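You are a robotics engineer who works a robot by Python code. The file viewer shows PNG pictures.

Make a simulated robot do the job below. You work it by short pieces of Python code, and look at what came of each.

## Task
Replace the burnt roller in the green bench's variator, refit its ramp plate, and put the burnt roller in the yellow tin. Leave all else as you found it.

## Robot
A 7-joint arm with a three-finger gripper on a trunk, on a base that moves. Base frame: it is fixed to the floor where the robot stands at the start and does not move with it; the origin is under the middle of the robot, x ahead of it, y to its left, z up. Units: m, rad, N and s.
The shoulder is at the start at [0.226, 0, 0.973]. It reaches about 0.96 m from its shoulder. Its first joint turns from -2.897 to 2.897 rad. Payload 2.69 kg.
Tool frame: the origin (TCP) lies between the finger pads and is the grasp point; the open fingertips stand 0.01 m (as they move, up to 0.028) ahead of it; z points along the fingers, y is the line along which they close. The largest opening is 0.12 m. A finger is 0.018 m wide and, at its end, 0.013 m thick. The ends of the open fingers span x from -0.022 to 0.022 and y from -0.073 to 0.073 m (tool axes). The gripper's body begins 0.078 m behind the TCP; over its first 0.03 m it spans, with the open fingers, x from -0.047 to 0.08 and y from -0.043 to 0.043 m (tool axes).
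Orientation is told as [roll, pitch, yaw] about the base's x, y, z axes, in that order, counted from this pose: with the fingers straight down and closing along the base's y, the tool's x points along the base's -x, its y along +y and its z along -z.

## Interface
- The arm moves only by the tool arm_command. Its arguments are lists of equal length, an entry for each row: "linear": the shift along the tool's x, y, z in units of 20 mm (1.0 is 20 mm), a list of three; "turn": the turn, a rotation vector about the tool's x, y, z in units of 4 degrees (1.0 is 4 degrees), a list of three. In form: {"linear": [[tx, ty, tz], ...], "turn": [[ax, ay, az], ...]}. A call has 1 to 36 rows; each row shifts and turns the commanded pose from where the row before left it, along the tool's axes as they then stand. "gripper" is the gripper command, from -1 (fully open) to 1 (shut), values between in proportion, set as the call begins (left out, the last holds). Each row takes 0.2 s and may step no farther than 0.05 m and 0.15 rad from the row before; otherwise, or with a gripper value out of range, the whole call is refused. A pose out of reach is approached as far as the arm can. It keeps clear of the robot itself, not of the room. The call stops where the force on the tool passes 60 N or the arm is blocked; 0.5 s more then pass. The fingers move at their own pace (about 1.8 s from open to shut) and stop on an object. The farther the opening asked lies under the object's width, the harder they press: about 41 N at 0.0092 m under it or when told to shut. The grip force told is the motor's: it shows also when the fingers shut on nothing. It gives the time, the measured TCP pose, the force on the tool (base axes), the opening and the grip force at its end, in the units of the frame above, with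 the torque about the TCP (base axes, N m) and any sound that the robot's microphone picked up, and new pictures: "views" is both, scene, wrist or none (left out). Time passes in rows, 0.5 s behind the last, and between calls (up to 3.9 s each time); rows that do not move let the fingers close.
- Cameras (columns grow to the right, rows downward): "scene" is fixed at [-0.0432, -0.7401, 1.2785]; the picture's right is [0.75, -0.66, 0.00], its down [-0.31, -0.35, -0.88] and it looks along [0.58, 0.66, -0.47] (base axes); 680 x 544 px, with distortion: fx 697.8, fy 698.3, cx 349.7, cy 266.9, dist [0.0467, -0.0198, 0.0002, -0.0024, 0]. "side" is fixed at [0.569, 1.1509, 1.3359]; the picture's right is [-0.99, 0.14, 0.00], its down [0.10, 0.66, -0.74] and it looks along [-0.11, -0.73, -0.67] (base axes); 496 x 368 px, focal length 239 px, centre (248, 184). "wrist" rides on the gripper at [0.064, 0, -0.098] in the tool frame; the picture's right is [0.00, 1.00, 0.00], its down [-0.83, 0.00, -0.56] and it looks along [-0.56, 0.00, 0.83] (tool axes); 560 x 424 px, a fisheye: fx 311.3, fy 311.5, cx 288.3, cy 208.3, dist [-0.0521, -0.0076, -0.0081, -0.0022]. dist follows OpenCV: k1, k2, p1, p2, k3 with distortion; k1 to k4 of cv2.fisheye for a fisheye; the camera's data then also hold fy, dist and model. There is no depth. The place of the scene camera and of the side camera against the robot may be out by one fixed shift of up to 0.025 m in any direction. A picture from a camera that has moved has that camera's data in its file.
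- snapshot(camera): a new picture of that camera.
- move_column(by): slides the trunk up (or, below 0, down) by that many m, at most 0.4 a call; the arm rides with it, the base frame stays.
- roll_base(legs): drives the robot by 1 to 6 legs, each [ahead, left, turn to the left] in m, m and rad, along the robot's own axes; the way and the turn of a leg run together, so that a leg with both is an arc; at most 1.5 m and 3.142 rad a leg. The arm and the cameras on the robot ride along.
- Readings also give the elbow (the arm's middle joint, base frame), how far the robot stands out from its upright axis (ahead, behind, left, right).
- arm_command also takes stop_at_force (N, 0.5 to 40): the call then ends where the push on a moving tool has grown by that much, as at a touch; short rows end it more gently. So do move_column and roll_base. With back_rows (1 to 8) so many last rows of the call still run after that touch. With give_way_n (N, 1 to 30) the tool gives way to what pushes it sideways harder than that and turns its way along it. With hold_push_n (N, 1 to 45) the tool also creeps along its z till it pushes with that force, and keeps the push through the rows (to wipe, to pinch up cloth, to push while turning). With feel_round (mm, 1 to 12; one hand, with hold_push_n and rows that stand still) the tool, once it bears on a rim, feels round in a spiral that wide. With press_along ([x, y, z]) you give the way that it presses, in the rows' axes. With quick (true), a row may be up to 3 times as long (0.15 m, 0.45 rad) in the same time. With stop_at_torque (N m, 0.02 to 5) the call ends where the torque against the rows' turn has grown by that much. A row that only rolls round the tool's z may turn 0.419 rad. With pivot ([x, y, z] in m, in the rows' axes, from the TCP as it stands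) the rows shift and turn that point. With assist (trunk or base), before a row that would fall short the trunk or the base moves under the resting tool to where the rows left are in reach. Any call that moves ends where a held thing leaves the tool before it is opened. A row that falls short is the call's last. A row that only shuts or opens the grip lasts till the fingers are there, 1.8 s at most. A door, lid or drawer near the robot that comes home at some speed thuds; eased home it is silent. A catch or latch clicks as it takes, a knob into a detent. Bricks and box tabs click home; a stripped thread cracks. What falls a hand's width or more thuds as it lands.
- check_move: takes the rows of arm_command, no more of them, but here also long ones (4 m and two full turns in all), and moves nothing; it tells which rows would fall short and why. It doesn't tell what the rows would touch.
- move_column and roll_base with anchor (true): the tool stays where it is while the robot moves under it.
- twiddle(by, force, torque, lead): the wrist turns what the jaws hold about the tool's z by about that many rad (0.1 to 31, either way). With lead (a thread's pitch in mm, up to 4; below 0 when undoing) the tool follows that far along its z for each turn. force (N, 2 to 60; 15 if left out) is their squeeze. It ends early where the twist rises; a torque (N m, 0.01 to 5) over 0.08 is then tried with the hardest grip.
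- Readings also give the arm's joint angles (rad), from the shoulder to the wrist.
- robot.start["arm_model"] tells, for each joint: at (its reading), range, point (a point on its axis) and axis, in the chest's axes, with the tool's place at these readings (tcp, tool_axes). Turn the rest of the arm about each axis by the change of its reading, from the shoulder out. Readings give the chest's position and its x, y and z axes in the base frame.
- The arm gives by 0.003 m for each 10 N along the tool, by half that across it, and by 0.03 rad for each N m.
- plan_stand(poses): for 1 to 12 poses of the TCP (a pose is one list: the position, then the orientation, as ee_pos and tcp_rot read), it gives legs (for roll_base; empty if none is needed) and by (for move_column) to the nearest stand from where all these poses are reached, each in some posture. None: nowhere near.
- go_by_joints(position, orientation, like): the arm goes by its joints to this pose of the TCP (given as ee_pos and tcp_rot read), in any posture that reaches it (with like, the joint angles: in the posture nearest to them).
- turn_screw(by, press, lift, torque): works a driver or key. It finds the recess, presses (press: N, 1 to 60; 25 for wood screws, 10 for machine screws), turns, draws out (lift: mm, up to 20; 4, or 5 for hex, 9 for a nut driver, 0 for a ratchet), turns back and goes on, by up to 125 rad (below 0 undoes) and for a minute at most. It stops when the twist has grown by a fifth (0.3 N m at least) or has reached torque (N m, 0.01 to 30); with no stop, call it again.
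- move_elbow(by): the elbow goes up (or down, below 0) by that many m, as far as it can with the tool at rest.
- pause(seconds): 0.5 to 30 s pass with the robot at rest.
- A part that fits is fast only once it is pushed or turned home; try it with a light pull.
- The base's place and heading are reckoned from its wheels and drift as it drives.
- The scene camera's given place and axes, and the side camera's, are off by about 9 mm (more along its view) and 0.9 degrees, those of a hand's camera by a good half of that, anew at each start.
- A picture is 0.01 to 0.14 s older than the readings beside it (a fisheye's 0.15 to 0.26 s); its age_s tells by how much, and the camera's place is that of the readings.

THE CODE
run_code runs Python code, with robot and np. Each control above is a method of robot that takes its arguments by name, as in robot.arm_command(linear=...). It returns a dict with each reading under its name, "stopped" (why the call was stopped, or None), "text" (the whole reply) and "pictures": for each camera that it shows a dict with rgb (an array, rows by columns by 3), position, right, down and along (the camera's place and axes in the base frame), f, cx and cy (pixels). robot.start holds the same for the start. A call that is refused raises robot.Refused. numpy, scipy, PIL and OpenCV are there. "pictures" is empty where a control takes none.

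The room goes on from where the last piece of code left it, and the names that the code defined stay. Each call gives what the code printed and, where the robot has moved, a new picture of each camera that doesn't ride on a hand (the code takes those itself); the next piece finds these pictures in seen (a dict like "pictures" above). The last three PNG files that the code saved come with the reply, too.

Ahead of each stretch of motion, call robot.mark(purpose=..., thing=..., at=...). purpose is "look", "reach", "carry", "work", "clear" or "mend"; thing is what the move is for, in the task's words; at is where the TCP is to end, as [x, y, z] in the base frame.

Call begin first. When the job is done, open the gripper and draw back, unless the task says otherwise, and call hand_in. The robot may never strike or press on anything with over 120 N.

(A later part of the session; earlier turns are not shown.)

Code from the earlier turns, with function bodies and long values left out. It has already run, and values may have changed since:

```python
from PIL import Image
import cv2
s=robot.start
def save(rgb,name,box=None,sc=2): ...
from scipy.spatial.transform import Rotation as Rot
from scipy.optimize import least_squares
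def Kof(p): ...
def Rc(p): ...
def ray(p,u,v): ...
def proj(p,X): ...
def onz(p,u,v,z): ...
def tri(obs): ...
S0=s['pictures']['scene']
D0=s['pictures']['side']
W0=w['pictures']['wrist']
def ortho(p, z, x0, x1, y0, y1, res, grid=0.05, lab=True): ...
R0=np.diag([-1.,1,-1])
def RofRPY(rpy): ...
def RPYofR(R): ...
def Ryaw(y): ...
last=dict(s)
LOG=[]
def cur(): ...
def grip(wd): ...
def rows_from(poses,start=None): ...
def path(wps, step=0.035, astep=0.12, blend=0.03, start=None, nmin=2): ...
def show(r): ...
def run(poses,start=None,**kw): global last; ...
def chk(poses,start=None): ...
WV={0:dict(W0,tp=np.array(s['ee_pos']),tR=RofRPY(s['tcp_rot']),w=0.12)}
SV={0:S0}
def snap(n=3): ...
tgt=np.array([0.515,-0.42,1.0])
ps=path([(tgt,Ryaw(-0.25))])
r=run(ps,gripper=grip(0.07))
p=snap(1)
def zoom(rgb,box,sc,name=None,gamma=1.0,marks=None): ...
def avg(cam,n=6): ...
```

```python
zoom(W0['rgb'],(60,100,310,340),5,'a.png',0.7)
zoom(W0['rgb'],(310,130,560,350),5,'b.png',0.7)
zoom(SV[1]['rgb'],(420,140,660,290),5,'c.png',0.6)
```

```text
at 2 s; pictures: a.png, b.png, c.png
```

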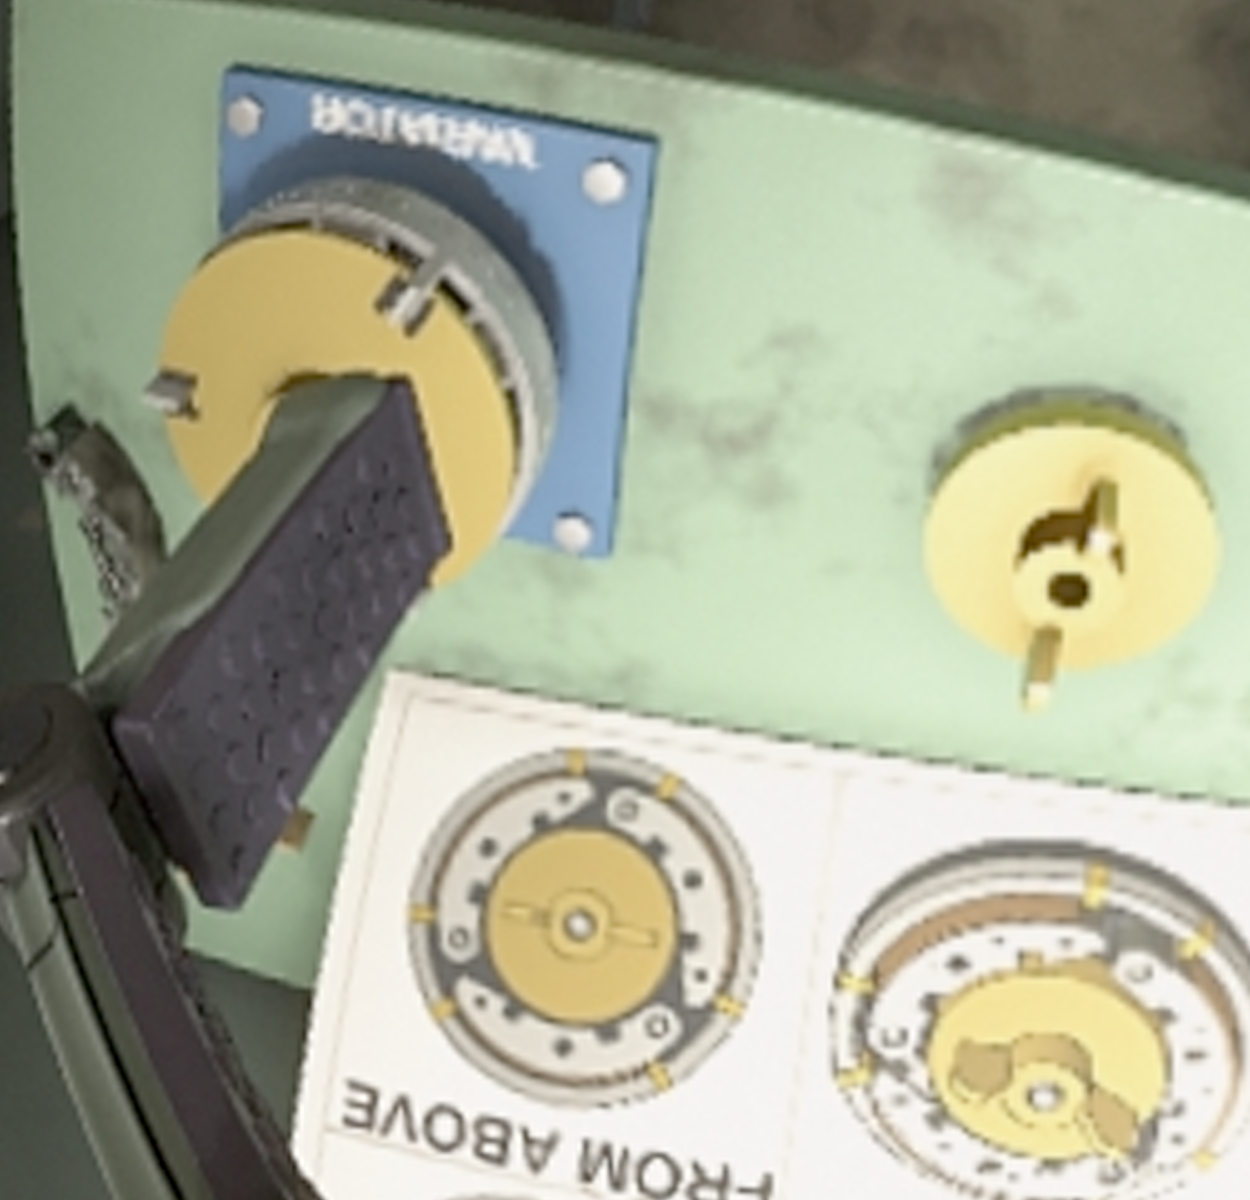

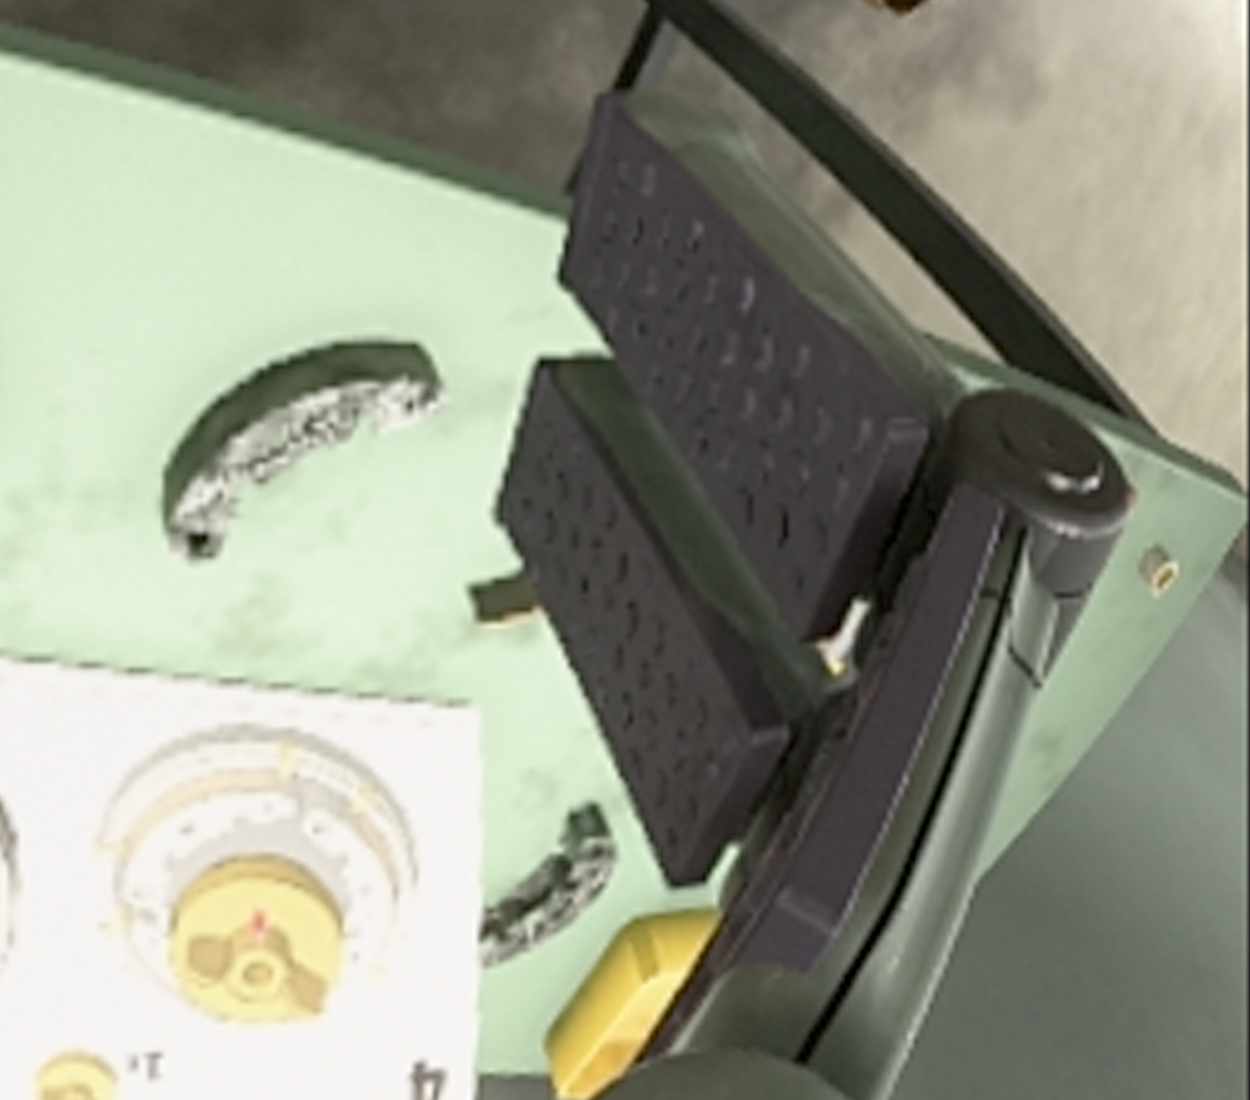

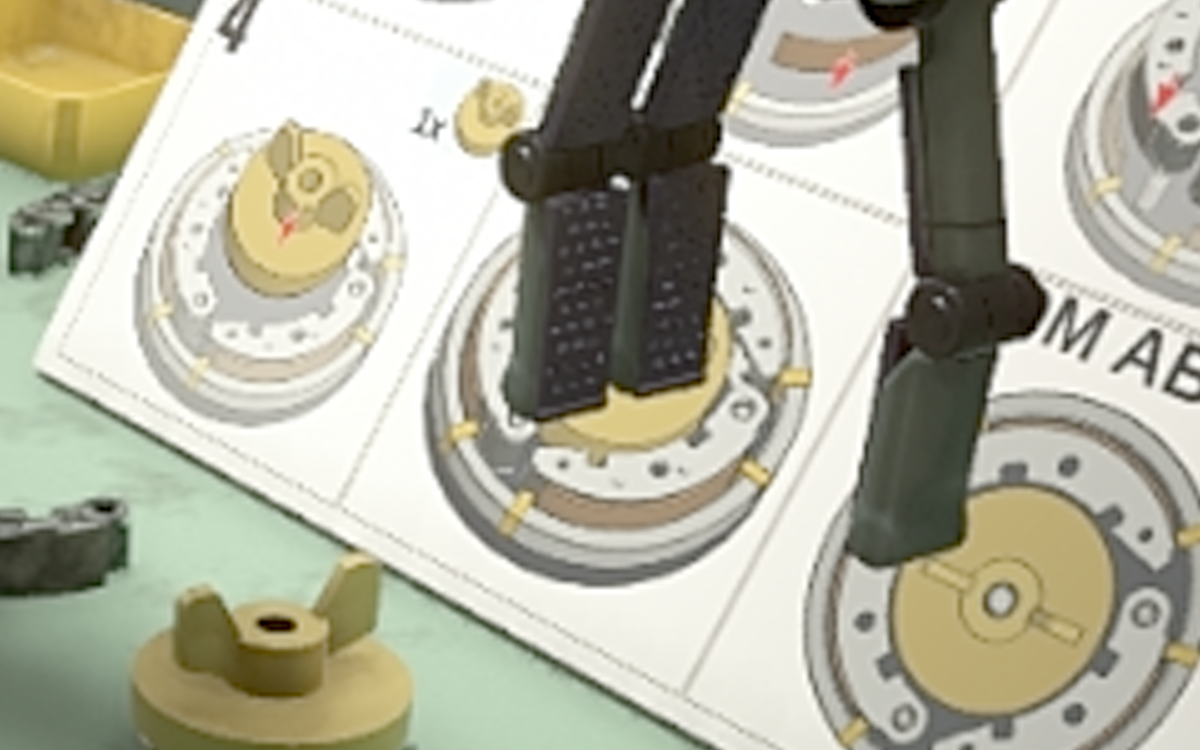

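```python
zoom(WV[1]['rgb'],(400,90,560,310),5,'a.png',0.8)
zoom(S0['rgb'],(300,70,470,190),7,'b.png',0.5)
zoom(SV[1]['rgb'],(240,120,480,230),5,'c.png',0.8)
```

```text
at 2 s; pictures: a.png, b.png, c.png
```

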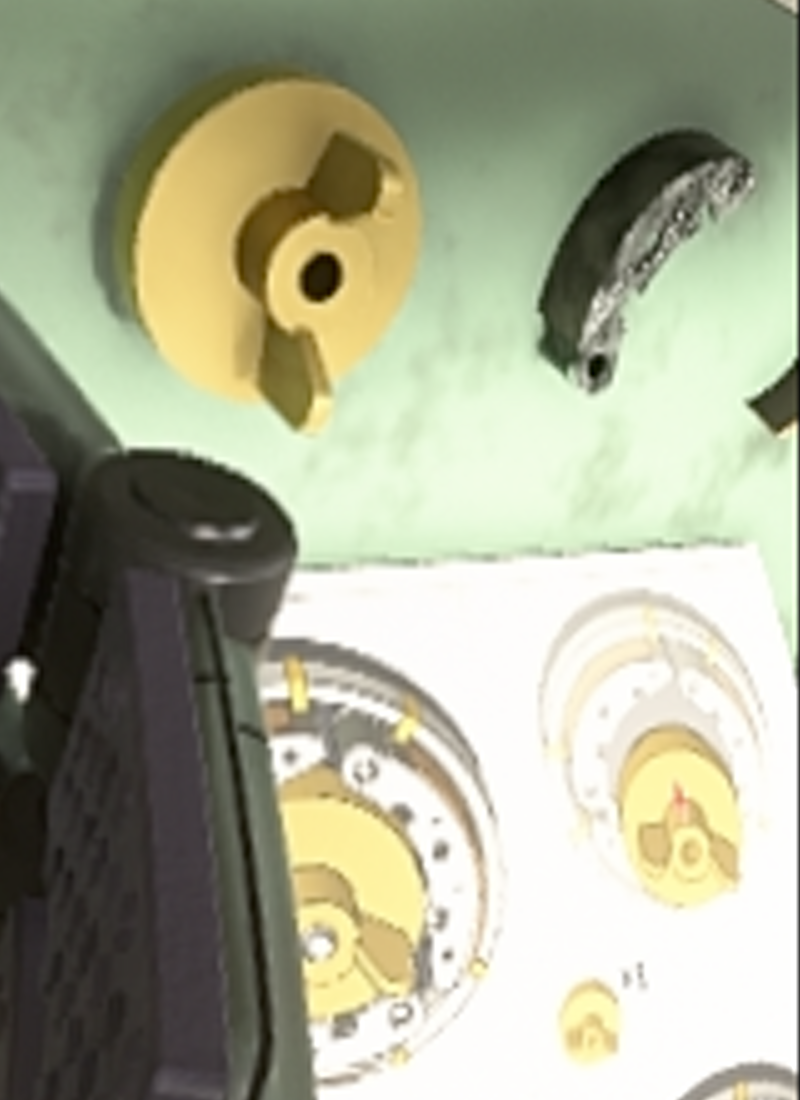

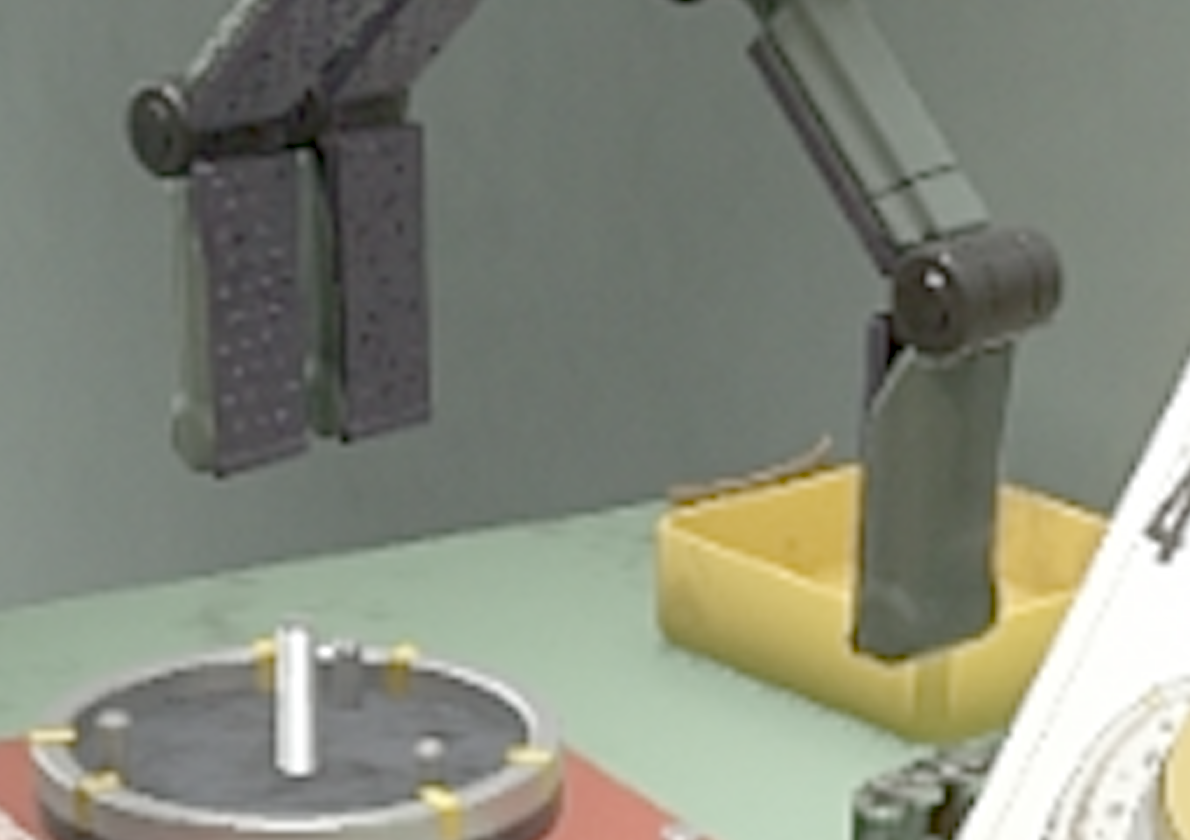

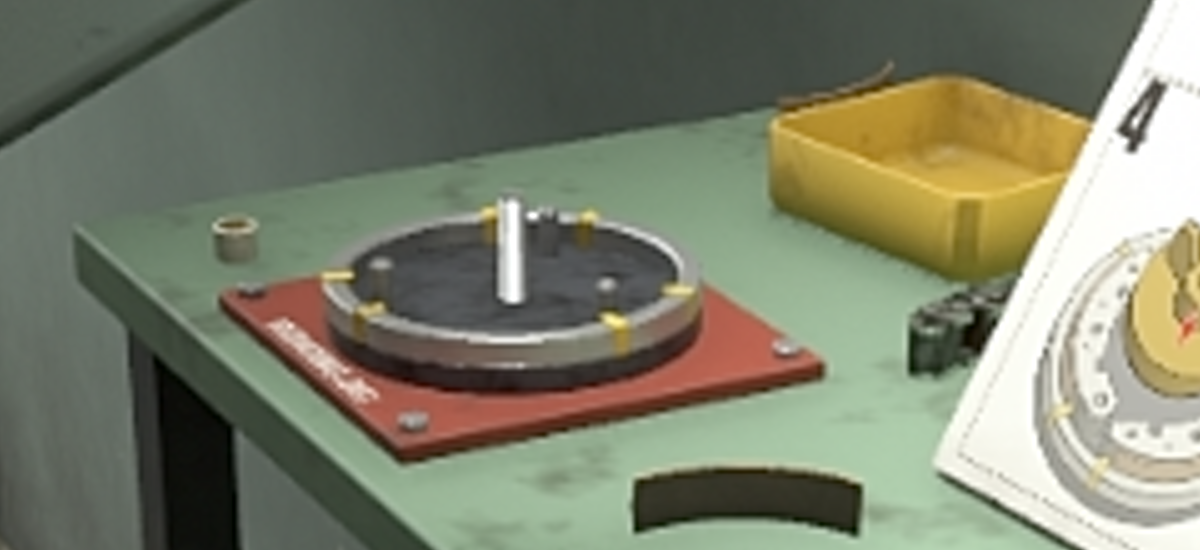

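```python
for k,p in WV.items(): print(k,p['tR'].T@(p['position']-p['tp']),(Rc(p)@p['tR']).ravel())
def Z(box0,sc): return lambda X,Y:(box0[0]+X/sc,box0[1]+Y/sc)
OBS=[]  # (cam,name,u,v,sigma)
def add(cam,z,sig=0.5,**pts):
    for n,xy in pts.items(): OBS.append((cam,n,*z(*xy),sig))
FO=[]  # finger obs (cam, view, corner, u,v)
def addf(cam,view,z,**pts):
    for n,xy in pts.items(): FO.append((cam,view,n,*z(*xy)))
add(1,Z((190,25),6),bFR=(196,179),bFL=(897,186),bBL=(850,801),shaft=(531,633),cBL=(903,848),cFL=(960,125))
add(1,Z((130,110),4),shR=(559,420),fa=(862,631),fa1=(879,498),fa2=(731,681),fa3=(975,713),fa4=(737,575))
add(1,Z((400,90),5),wn=(320,277),shoe=(596,368),shL=(756,543),p4=(692,852),p5=(318,943))
add(0,Z((60,100),5),bFR=(244,117),bFL=(604,182),bBL=(571,533),cBL=(609,557),cFL=(657,141),wn=(1068,591),shR=(388,671),fa=(579,924),fa1=(626,809),fa2=(458,938),fa3=(658,1025),fa4=(488,846),p5=(1043,1097))
add(0,Z((310,130),5),shoe=(198,543),shL=(479,707),p4=(257,973),roller=(1164,575))
add('S',Z((430,235),5),bFL=(309,542),cFL=(247,552),wn=(226,149),shaft=(677,345),fa=(951,124),fa1=(854,244),fa2=(1097,138),fa4=(1024,238),shoe=(55,31),shR=(1086,505))
add('S',Z((420,140),5),shL=(34,366),p4=(310,180))
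add('S',Z((240,120),5),roller=(235,223))
addf(1,1,Z((130,110),4),A1=(940,87),A2=(920,226),B1=(913,297),B2=(895,412),C1=(291,191),C2=(311,326))
addf(0,0,Z((310,130),5),A1=(598,96),A2=(559,277),B1=(540,361),B2=(496,517))
addf(0,0,Z((60,100),5),C1=(410,377),C2=(451,548))
addf('S',0,Z((300,70),7),A1=(218,476),A2=(306,452),B1=(345,442),B2=(430,421))
addf('S',1,Z((420,140),5),A1=(537,421),A2=(607,404),B1=(637,397),B2=(704,381))
def corr(p,d):
    # d: shift (3) and turn (3) in the camera's own axes
    q=dict(p); M=Rc(p); U,_,Vt=np.linalg.svd(M); M=U@Vt
    q['position']=np.array(p['position'])+M.T@d[:3]; M2=(M.T@Rot.from_rotvec(d[3:6]).as_matrix()).T
    q['right'],q['down'],q['along']=M2; return q
CAL={}
def fpt(n,wd,tz,hw,dy):
    x={'A1':0.013+hw,'A2':0.013-hw,'B1':-0.013+hw,'B2':-0.013-hw,'C1':hw,'C2':-hw}[n]
    return np.array([x,(wd/2+dy)*(-1 if n[0]=='C' else 1),tz])
def ba(verbose=True):
    cnt={}
    for o in OBS: cnt.setdefault(o[1],[]).append(o)
    names=[n for n in cnt if len(cnt[n])>1]
    views=sorted({o[0] for o in OBS if not isinstance(o[0],str)}|{f[1] for f in FO}); fv=sorted({f[1] for f in FO})
    raw=lambda c: S0 if c=='S' else D0 if c=='D' else WV[c]
    X0=[tri([(raw(o[0]),o[2],o[3]) for o in cnt[n]])[0] for n in names]
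    def unpack(x):
        d=dict(W=x[:6],S=x[6:12],D=x[12:18],hw=x[18],dy=x[19]); i=20
        d['tz']={v:x[i+j] for j,v in enumerate(fv)}; i+=len(fv)
        d['v']={v:x[i+6*j:i+6*j+6] for j,v in enumerate(views)}; i+=6*len(views)
        d['X']={n:x[i+3*j:i+3*j+3] for j,n in enumerate(names)}; return d
    def res(x,rep=False):
        d=unpack(x); cams={'S':corr(S0,d['S']),'D':corr(D0,d['D'])}; c0={}
        for v in views: c0[v]=corr(WV[v],d['W']); cams[v]=corr(c0[v],d['v'][v])
        r=[]
        for c,n,u,v,sg in OBS:
            if n in d['X']:
                e=proj(cams[c],d['X'][n])[0]-[u,v]; r+=list(e/sg)
                if rep and np.linalg.norm(e)>1: print('  res',c,n,e)
        for c,vw,n,u,v in FO:
            P=WV[vw]['tp']+WV[vw]['tR']@fpt(n,WV[vw]['w'],d['tz'][vw],d['hw'],d['dy'])
            e=proj(cams[c] if isinstance(c,str) else c0[c],P)[0]-[u,v]; r+=list(e/0.8)
            if rep and np.linalg.norm(e)>1: print('  fres',c,vw,n,e)
        r+=list(d['W']/([0.004]*3+[0.007]*3))+list(d['S']/([0.018]*3+[0.012]*3))+list(d['D']/([0.018]*3+[0.012]*3))
        r+=[(d['hw']-0.009)/0.001,d['dy']/0.0007,(d['tz'][0]-0.010)/0.0007]
        for v in views: r+=list(d['v'][v]/([0.0004]*3+[0.0015]*3))
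        return np.array(r)
    x0=np.r_[np.zeros(18),0.009,0,[0.02]*len(fv),np.zeros(6*len(views)),np.ravel(X0)]
    o=least_squares(res,x0,x_scale=0.001,loss='soft_l1',f_scale=2); d=unpack(o.x); sd=unpack(np.sqrt(np.diag(np.linalg.inv(o.jac.T@o.jac))))
    CAL.update(d)
    if verbose:
        res(o.x,True); print('cost',o.cost,len(o.fun))
        for k in('W','S','D','hw','dy','tz'): print(k,d[k],'+-',sd[k])
        for v in views: print('view',v,d['v'][v])
        for n in names: print(n,d['X'][n],sd['X'][n])
ba()
def wc(k):
    c=corr(WV[k],CAL['W'])
    return corr(c,CAL['v'][k]) if k in CAL['v'] else c
def sc_(p): return corr(p,CAL['S'])
```

```text
0 [ 0.0638 -0.     -0.0977] [ 0.0058  1.      0.0023 -0.8309  0.0061 -0.5565 -0.5565  0.0013  0.8309]
1 [ 0.0634  0.0008 -0.0988] [ 0.005   1.      0.0002 -0.8323  0.0043 -0.5544 -0.5544  0.0025  0.8323]
  fres 1 1 A1 [-1.3829 -0.2086]
  fres 1 1 B1 [-0.72   -0.8742]
  fres 1 1 B2 [-0.4824  0.9228]
  fres 1 1 C2 [-1.0813 -0.5208]
  fres 0 0 C1 [1.1565 0.0328]
  fres 0 0 C2 [ 1.3254 -0.8557]
cost 21.359674853383915 167
W [ 0.0026 -0.001  -0.003  -0.005  -0.0027 -0.0009] +- [0.0005 0.0007 0.001  0.0047 0.0034 0.002 ]
S [-0.0033  0.0141 -0.0108  0.0019 -0.0073  0.0086] +- [0.0026 0.0039 0.002  0.005  0.0033 0.0029]
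D [-0.  0. -0. -0. -0. -0.] +- [0.018 0.018 0.018 0.012 0.012 0.012]
hw 0.00875838860692246 +- 0.00013300722785214647
dy 0.0008448309578986193 +- 0.0003340200704627115
tz {0: np.float64(0.01003342197663211), 1: np.float64(0.024728702315835148)} +- {0: np.float64(0.0006910920622204805), 1: np.float64(0.0008448044443494854)}
view 0 [-0.0001  0.0003 -0.     -0.0019 -0.001   0.0002]
view 1 [ 0.0003 -0.0004 -0.0001  0.0018  0.001  -0.0008]
bFR [ 0.4601 -0.4618  0.8304] [0.0012 0.001  0.0022]
bFL [ 0.4861 -0.3648  0.8302] [0.0011 0.0007 0.0013]
bBL [ 0.5823 -0.391   0.8306] [0.0016 0.0008 0.0022]
shaft [ 0.5212 -0.4257  0.8941] [0.001  0.0006 0.0012]
cBL [ 0.5947 -0.3838  0.8253] [0.0017 0.0009 0.0023]
cFL [ 0.4791 -0.3528  0.8244] [0.0012 0.0007 0.0013]
shR [ 0.6359 -0.4676  0.8244] [0.0016 0.001  0.0016]
fa [ 0.6807 -0.3983  0.8794] [0.0016 0.0009 0.0016]
fa1 [ 0.6646 -0.3876  0.8482] [0.0016 0.0009 0.0016]
fa2 [ 0.68   -0.4331  0.8892] [0.0015 0.0009 0.0016]
fa3 [ 0.6983 -0.3737  0.8994] [0.0022 0.0009 0.0021]
fa4 [ 0.6665 -0.4273  0.8652] [0.0015 0.0009 0.0016]
wn [ 0.5826 -0.259   0.8537] [0.0013 0.0008 0.0015]
shoe [ 0.6277 -0.1606  0.8372] [0.0017 0.0012 0.0019]
shL [ 0.7139 -0.0518  0.8205] [0.0028 0.0021 0.0028]
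p4 [ 0.742  -0.1349  0.899 ] [0.0024 0.0015 0.0023]
p5 [ 0.7192 -0.2682  0.9016] [0.0021 0.001  0.0021]
roller [0.668  0.2599 0.8322] [0.0059 0.0085 0.0053]
at 2 s; pictures: none, as the robot has not moved
```

```python
def circ(c,r,z,n=120):
    a=np.linspace(0,2*np.pi,n,endpoint=False); return np.stack([c[0]+r*np.cos(a),c[1]+r*np.sin(a),np.full(n,z)],1)
def fitcirc(obs,x0,fixz=None):
    def res(x):
        z=x[3] if fixz is None else fixz
        return np.array([np.linalg.norm(onz(p,u,v,z)[:2]-x[:2])-x[2] for p,pts in obs for u,v in pts]+([x[3]-fixz] if fixz is not None else []))
    o=least_squares(res,x0); return o.x,np.std(o.fun)
c1=wc(1); cs=sc_(SV[1]); z1=Z((190,25),6); zs=Z((430,235),5)
print('disc',fitcirc([(c1,[z1(*a) for a in[(540,219),(350,262),(220,380),(157,540),(190,725),(330,877),(530,932),(800,825),(914,590),(880,430)]]),(cs,[zs(*a) for a in[(610,296),(480,328),(436,375),(470,460),(580,520),(720,540),(880,500),(913,440),(860,365)]])],[0.52,-0.425,0.047,0.88]))
print('hub',fitcirc([(c1,[z1(*a) for a in[(406,620),(657,620),(530,741),(530,501),(445,710),(620,705)]]),(cs,[zs(*a) for a in[(601,362),(752,368),(676,401),(630,390),(725,393)]])],[0.52,-0.425,0.015,0.89]))
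print('shaft',fitcirc([(c1,[z1(*a) for a in[(466,633),(598,633),(531,570),(531,696)]])],[0.52,-0.425,0.015,0.89],0.894))
print('hub base front',onz(cs,*zs(676,444),0.88))
print('guide outer top',tri([(c1,*z1(131,601)),(cs,*zs(846,510))]),tri([(c1,*z1(755,270)),(cs,*zs(428,381))]),tri([(c1,*z1(717,922)),(cs,*zs(750,286))]))
print('guide inner top',tri([(c1,*z1(210,602)),(cs,*zs(806,481))]),tri([(c1,*z1(708,340)),(cs,*zs(480,383))]))
Image.fromarray(ortho(c1,0.88,0.45,0.59,-0.495,-0.355,0.00015,0.01)).save('a.png')
ov=0.5*ortho(wc(0),0.82,0.3,1.05,-0.7,0.45,0.001)+0.5*ortho(cs,0.82,0.3,1.05,-0.7,0.45,0.001)
Image.fromarray(ortho(cs,0.82,0.3,1.05,-0.7,0.45,0.001)).save('b.png')
Image.fromarray(ortho(c1,0.82,0.35,0.85,-0.7,-0.05,0.0006)).save('c.png')
```

```text
disc (array([ 0.5216, -0.4262,  0.0482,  0.8778]), np.float64(0.000581272790037386))
hub (array([ 0.5212, -0.4257,  0.0153,  0.8899]), np.float64(0.0005326993904794578))
shaft (array([ 0.5213, -0.4257,  0.0078,  0.894 ]), np.float64(0.00010362448049810148))
hub base front [ 0.5086 -0.4359  0.88  ]
guide outer top (array([ 0.5075, -0.4743,  0.8833]), [0.0003, 0.0003]) (array([ 0.4862, -0.3903,  0.8836]), [0.0001, 0.0001]) (array([ 0.5696, -0.4134,  0.8842]), [0.0, 0.0])
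guide inner top (array([ 0.5101, -0.4641,  0.8841]), [0.0, 0.0]) (array([ 0.4936, -0.3978,  0.8835]), [0.0001, 0.0001])
at 2 s; pictures: a.png, b.png, c.png
```

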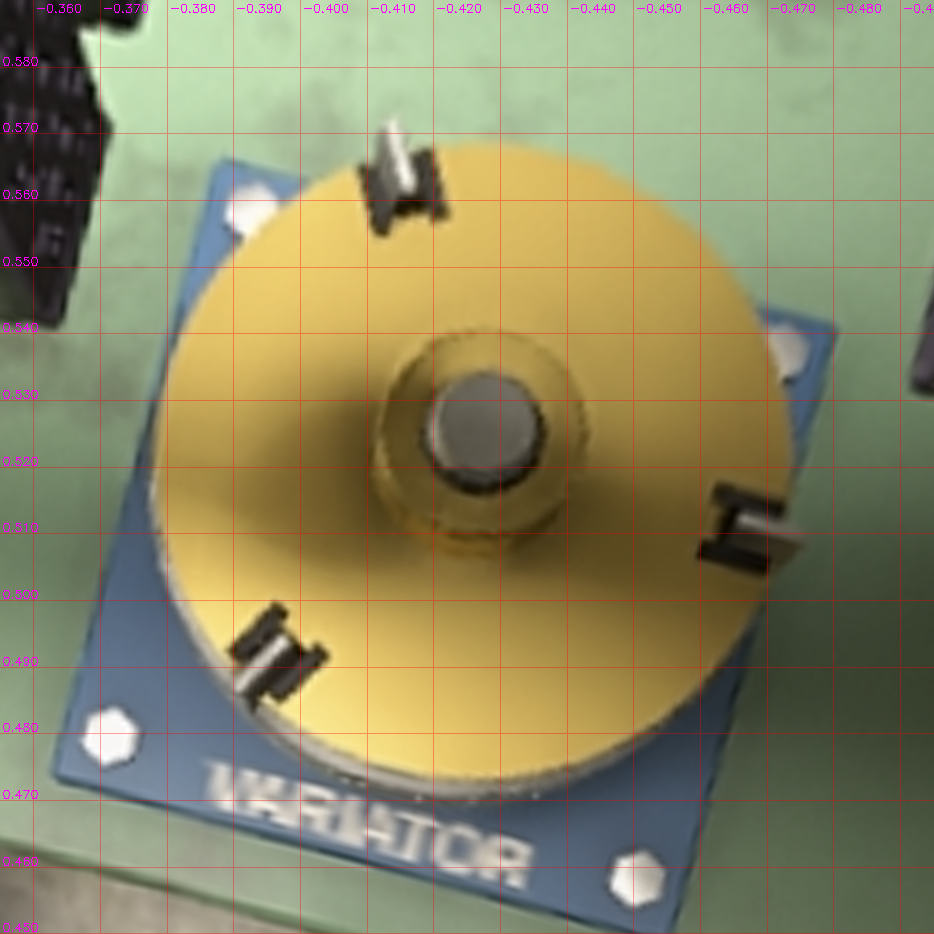

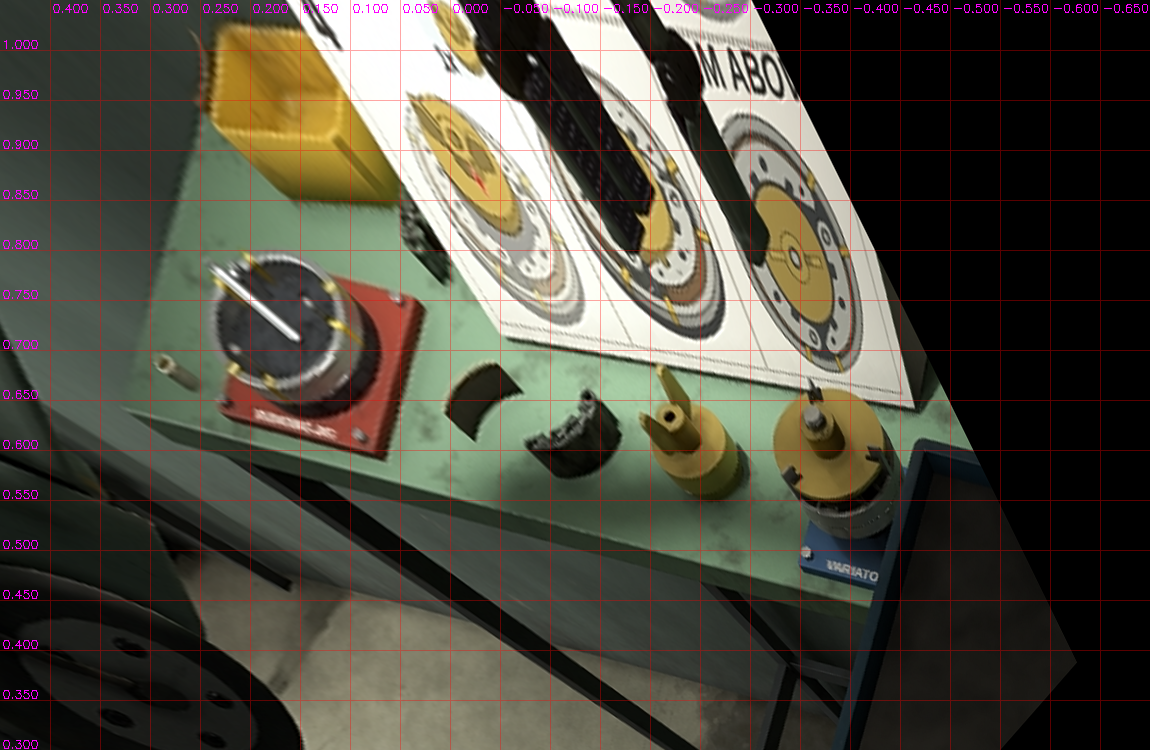

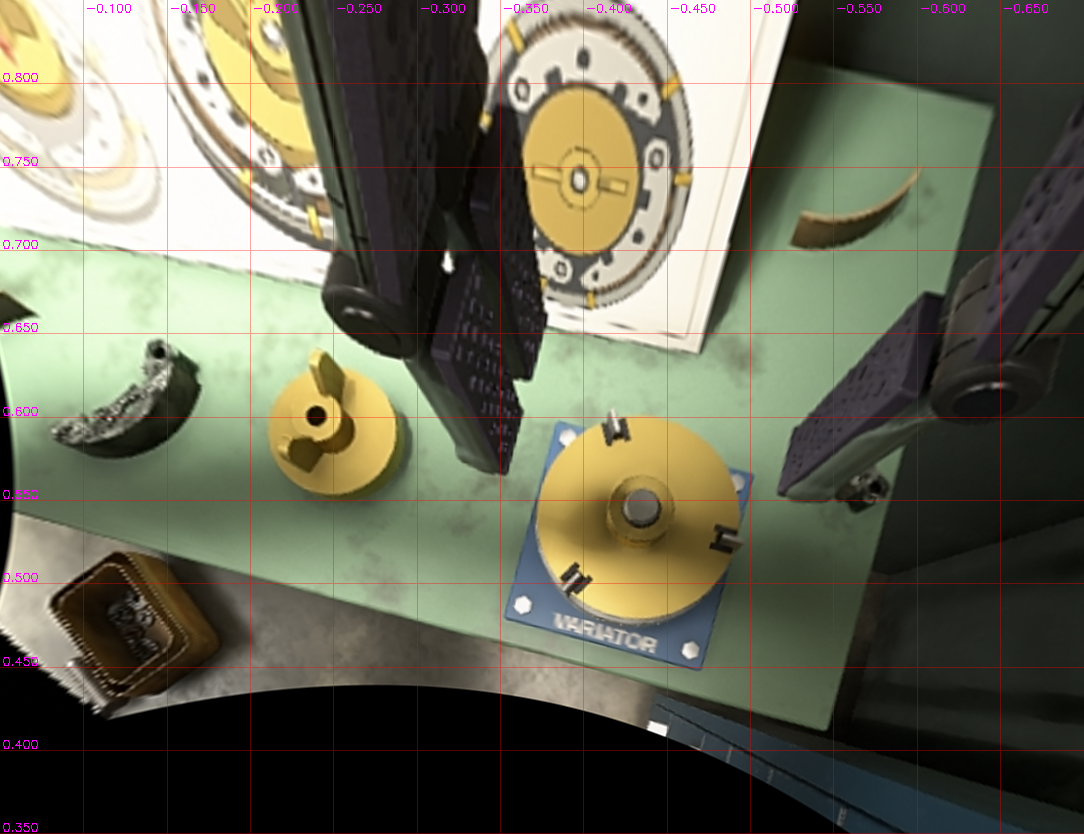

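```python
C=np.array([0.5212,-0.4257])
robot.mark(purpose='reach',thing='ramp plate',at=[*C,0.908])
r=run(path([([*C,0.935],Ryaw(-0.25))],step=0.025),gripper=grip(0.044))
def snap(n=4):
    p=avg('wrist',n); p['tp'],p['tR']=cur(); p['w']=last['gripper_width']
    k=len(WV); WV[k]=p; SV[k]=avg('scene',n); print('view',k,p['tR'].T@(p['position']-p['tp']),(Rc(p)@p['tR']).ravel()); return p
p=snap(); zoom(p['rgb'],(160,40,420,290),4.5,'a.png',0.7); zoom(SV[2]['rgb'],(470,215,660,395),6,'b.png',0.6)
```

```text
pos [0.5209, -0.4245, 0.9333] rot [-0.004, 0.002, -0.251] F [0.0, 0.6, -0.3] T [-0.02, 0.01, -0.03] w 0.0441 ff 0.0 stop None
 q [0.122, 1.852, 1.332, 1.595, 1.276, 1.789, 1.607] elbow [0.563, -0.0751, 1.08] chest [0.1265, 0.0019, 0.9723]
{"joints allow a turn about the tool's z of": [1.396, -4.712]}
view 2 [ 0.0622 -0.0007 -0.0996] [ 0.0041  1.     -0.0001 -0.8303  0.0033 -0.5573 -0.5573  0.0023  0.8303]
at 3 s; pictures: scene, side, a.png, b.png
```

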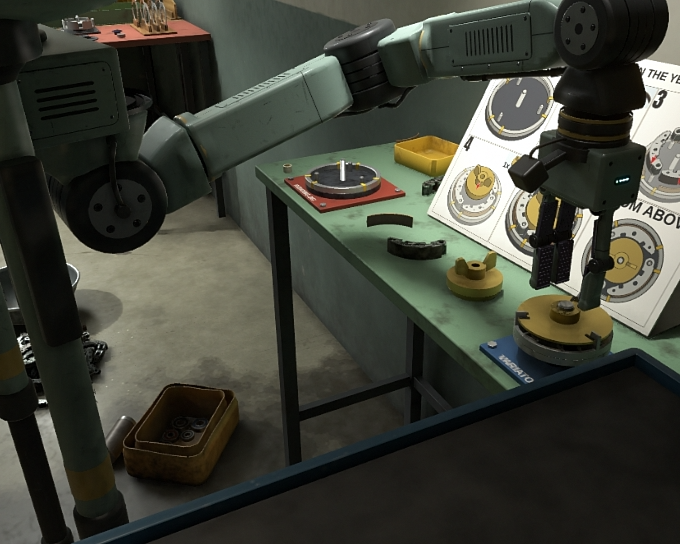

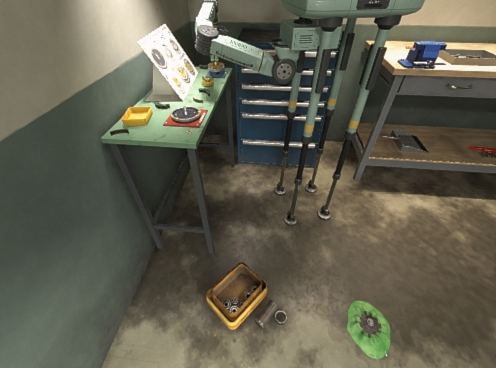

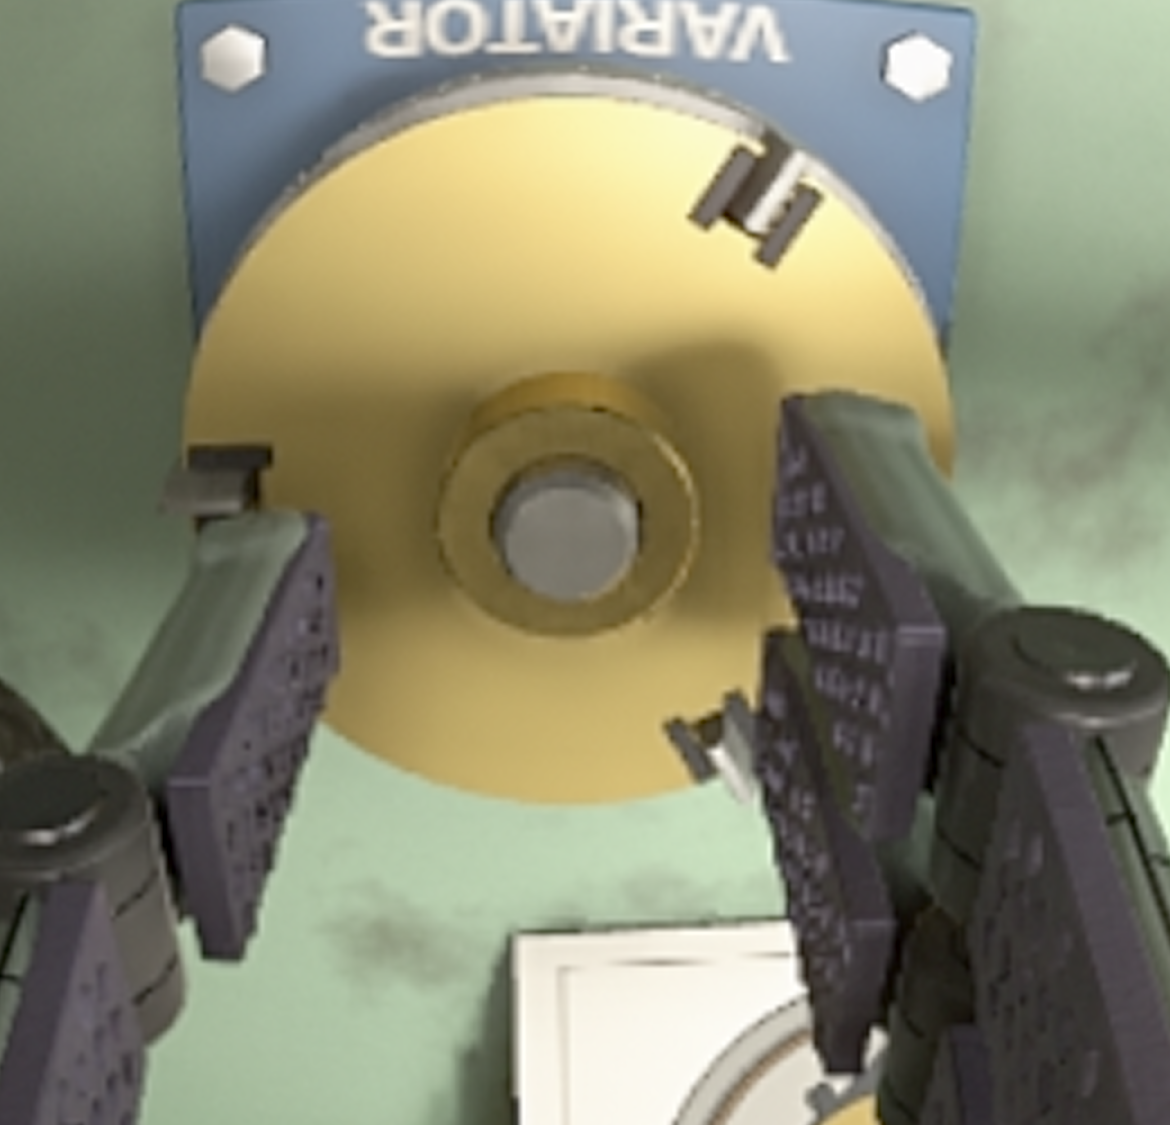

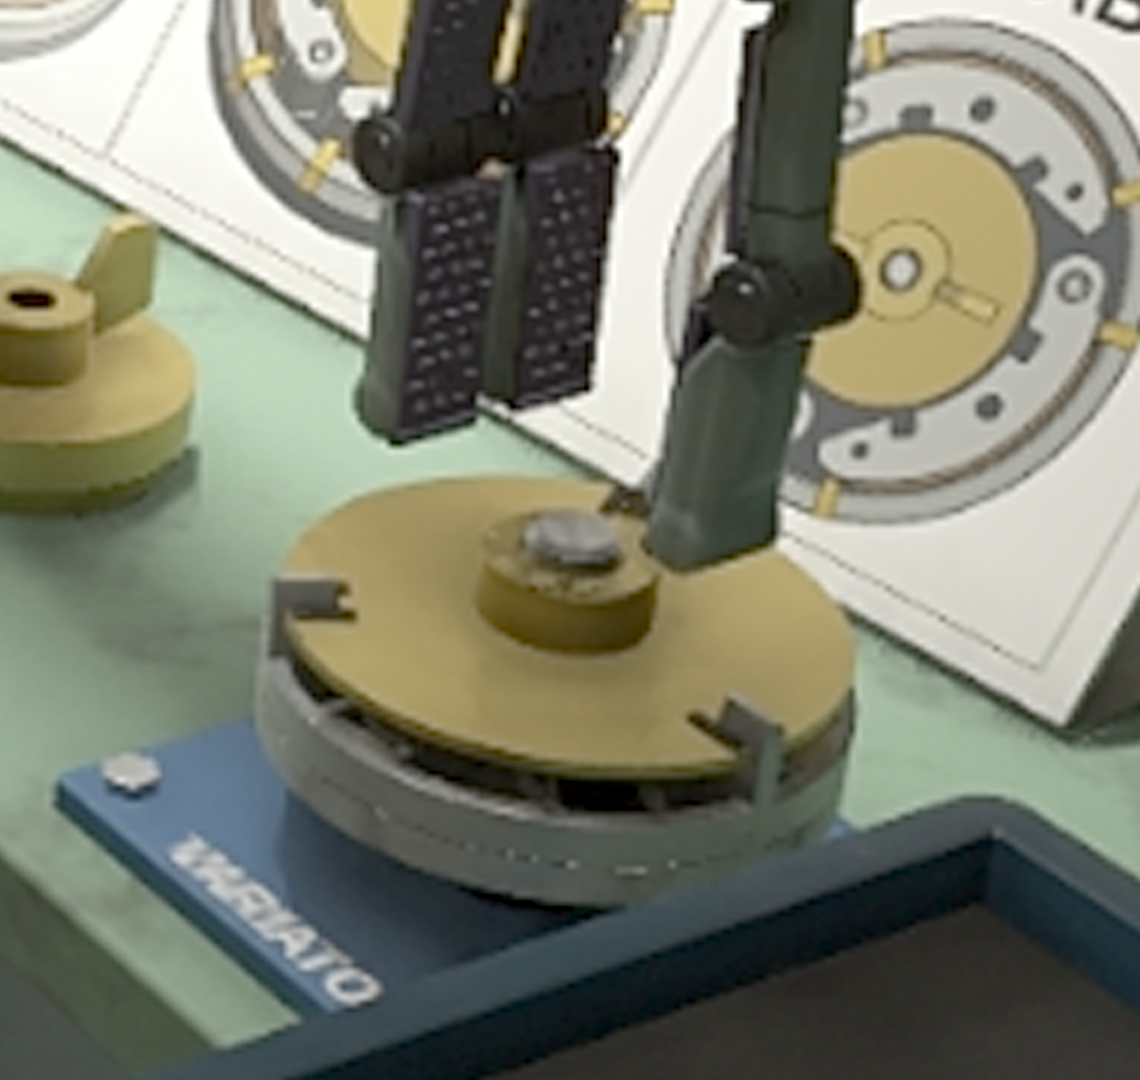

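```python
def H(p,R): T=np.eye(4);T[:3,:3]=R;T[:3,3]=p;return T
def camH(p):
    U,_,Vt=np.linalg.svd(Rc(p).T); return H(p['position'],U@Vt)
def d6(T): return np.r_[T[:3,3],Rot.from_matrix(T[:3,:3]).as_rotvec()]
inv=np.linalg.inv
rd=[H(WV[k]['tp'],WV[k]['tR']) for k in range(3)]
cm=[rd[0]]; cm.append(cm[0]@inv(rd[0])@H(tgt,Ryaw(-0.25))); cm.append(cm[1]@inv(rd[1])@H([*C,0.935],Ryaw(-0.25)))
for k in range(3): print(k,'cmd->read',d6(inv(cm[k])@rd[k]),'cmd->cam',d6(inv(cm[k])@camH(WV[k])),'read->cam',d6(inv(rd[k])@camH(WV[k])))
am=s['arm_model']
def fk(q):
    T=np.eye(4)
    for i in range(7):
        Rr=Rot.from_rotvec(np.array(am['axis'][i])/np.linalg.norm(am['axis'][i])*(q[i]-am['at'][i])).as_matrix(); pt=np.array(am['point'][i]); T=T@H(pt-Rr@pt,Rr)
    return H([0.126,0,0.973],np.eye(3))@T@H(am['tcp'],np.array(am['tool_axes']).T)
for k,r_ in enumerate([s]+LOG): T=fk(r_['joint angles']); print(k,T[:3,3],RPYofR(T[:3,:3]),'cmd->fk',d6(inv(cm[k])@T))
z2=Z((160,40),4.5)
add(2,z2,bFR=(233,58),bFL=(917,66),shaft=(567,541),shR=(513,935))
addf(2,2,z2,A1=(783,399),A2=(773,556),B1=(766,634),B2=(757,757),C1=(326,515),C2=(339,668))
addf('S',2,Z((470,215),6),A1=(397,446),A2=(477,423),B1=(514,412),B2=(590,391))
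ba()
```

```text
0 cmd->read [ 0.  0.  0.  0. -0. -0.] cmd->cam [ 0.0638 -0.     -0.0977 -0.4614 -0.4623  1.5147] read->cam [ 0.0638 -0.     -0.0977 -0.4614 -0.4623  1.5147]
1 cmd->read [-0.0002 -0.0009 -0.0002 -0.001  -0.003  -0.001 ] cmd->cam [ 0.0635 -0.0002 -0.0988 -0.4642 -0.4603  1.5153] read->cam [ 0.0634  0.0008 -0.0988 -0.461  -0.459   1.5165]
2 cmd->read [ 0.0002  0.0003  0.0015  0.003  -0.001  -0.    ] cmd->cam [ 0.0624 -0.0001 -0.098  -0.4622 -0.4648  1.5158] read->cam [ 0.0622 -0.0007 -0.0996 -0.4638 -0.4618  1.5168]
0 [ 0.4332 -0.244   1.0502] [-0.0013  0.0001 -0.0019] cmd->fk [ 0.0002 -0.0005 -0.0003  0.0023  0.0001 -0.0001]
1 [ 0.515  -0.4203  1.0002] [ 0.0011 -0.0014 -0.2505] cmd->fk [-0.0001 -0.0003 -0.0002 -0.0011 -0.0014  0.0005]
2 [ 0.5217 -0.4249  0.9349] [-0.0041  0.0003 -0.2495] cmd->fk [-0.0007  0.0002 -0.0001  0.0031 -0.0027 -0.0015]
  res 2 shR [-0.0652  1.0826]
  fres 1 1 A1 [-2.4031  0.2184]
  fres 1 1 A2 [-1.4628  0.8964]
  fres 1 1 B1 [-1.851  -0.2075]
  fres 1 1 B2 [-1.5967  1.2109]
  fres 1 1 C1 [-1.1546  1.0105]
  fres 1 1 C2 [-1.5128 -0.1168]
  fres 2 2 A1 [ 2.2917 -2.4355]
  fres 2 2 A2 [ 1.8413 -1.3138]
  fres 2 2 B1 [ 1.9887 -1.7157]
  fres 2 2 B2 [1.1934 1.6422]
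  fres 2 2 C1 [ 0.5589 -0.9357]
  fres 2 2 C2 [ 0.6476 -1.5743]
  fres S 2 A1 [-0.6547 -1.2507]
  fres S 2 A2 [-0.9377 -1.1359]
  fres S 2 B1 [-0.5877 -1.1587]
  fres S 2 B2 [-0.5454 -1.2773]
cost 63.940258312234505 201
W [ 0.0024 -0.002  -0.0023 -0.0115  0.0009  0.0004] +- [0.0005 0.0007 0.0008 0.0043 0.0031 0.0021]
S [-0.0014  0.018  -0.0056  0.0082 -0.0087  0.0058] +- [0.0025 0.0035 0.0017 0.0045 0.0032 0.0024]
D [-0. -0.  0.  0.  0. -0.] +- [0.018 0.018 0.018 0.012 0.012 0.012]
hw 0.008631831910954946 +- 0.0001179736057633366
dy 0.0003932329981539378 +- 0.00024870946019878675
tz {0: np.float64(0.01000117113139378), 1: np.float64(0.024330389376267705), 2: np.float64(0.024456889180449252)} +- {0: np.float64(0.0006904401833817159), 1: np.float64(0.0008249660691781981), 2: np.float64(0.00089530992947329)}
view 0 [-0.0002  0.0004  0.     -0.0023 -0.001  -0.0002]
view 1 [ 0.0009 -0.0003 -0.      0.0019  0.0031 -0.0005]
view 2 [-0.0001 -0.     -0.0004 -0.0005 -0.0003 -0.0001]
bFR [ 0.4622 -0.4598  0.8303] [0.0009 0.0007 0.0021]
bFL [ 0.4877 -0.3636  0.831 ] [0.0008 0.0005 0.0012]
bBL [ 0.5834 -0.3894  0.8318] [0.0014 0.0007 0.0021]
shaft [ 0.5223 -0.4242  0.8949] [0.0007 0.0004 0.0012]
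cBL [ 0.5958 -0.3822  0.8267] [0.0015 0.0007 0.0023]
cFL [ 0.4807 -0.3515  0.8254] [0.0009 0.0006 0.0012]
shR [ 0.6364 -0.4653  0.8257] [0.0012 0.0007 0.0015]
fa [ 0.6808 -0.3965  0.8812] [0.0013 0.0007 0.0015]
fa1 [ 0.665  -0.3858  0.8501] [0.0013 0.0007 0.0015]
fa2 [ 0.68   -0.4312  0.8909] [0.0013 0.0007 0.0014]
fa3 [ 0.6983 -0.3722  0.9012] [0.002  0.0008 0.002 ]
fa4 [ 0.6668 -0.4254  0.867 ] [0.0013 0.0007 0.0015]
wn [ 0.5833 -0.258   0.8553] [0.0011 0.0007 0.0014]
shoe [ 0.6281 -0.1599  0.8395] [0.0015 0.0011 0.0018]
shL [ 0.714  -0.0514  0.8237] [0.0026 0.0021 0.0027]
p4 [ 0.7415 -0.1343  0.9018] [0.0023 0.0015 0.0021]
p5 [ 0.719  -0.2671  0.9039] [0.002  0.0009 0.0019]
roller [0.6685 0.26   0.8355] [0.0058 0.0085 0.0051]
at 3 s; pictures: none, as the robot has not moved
```

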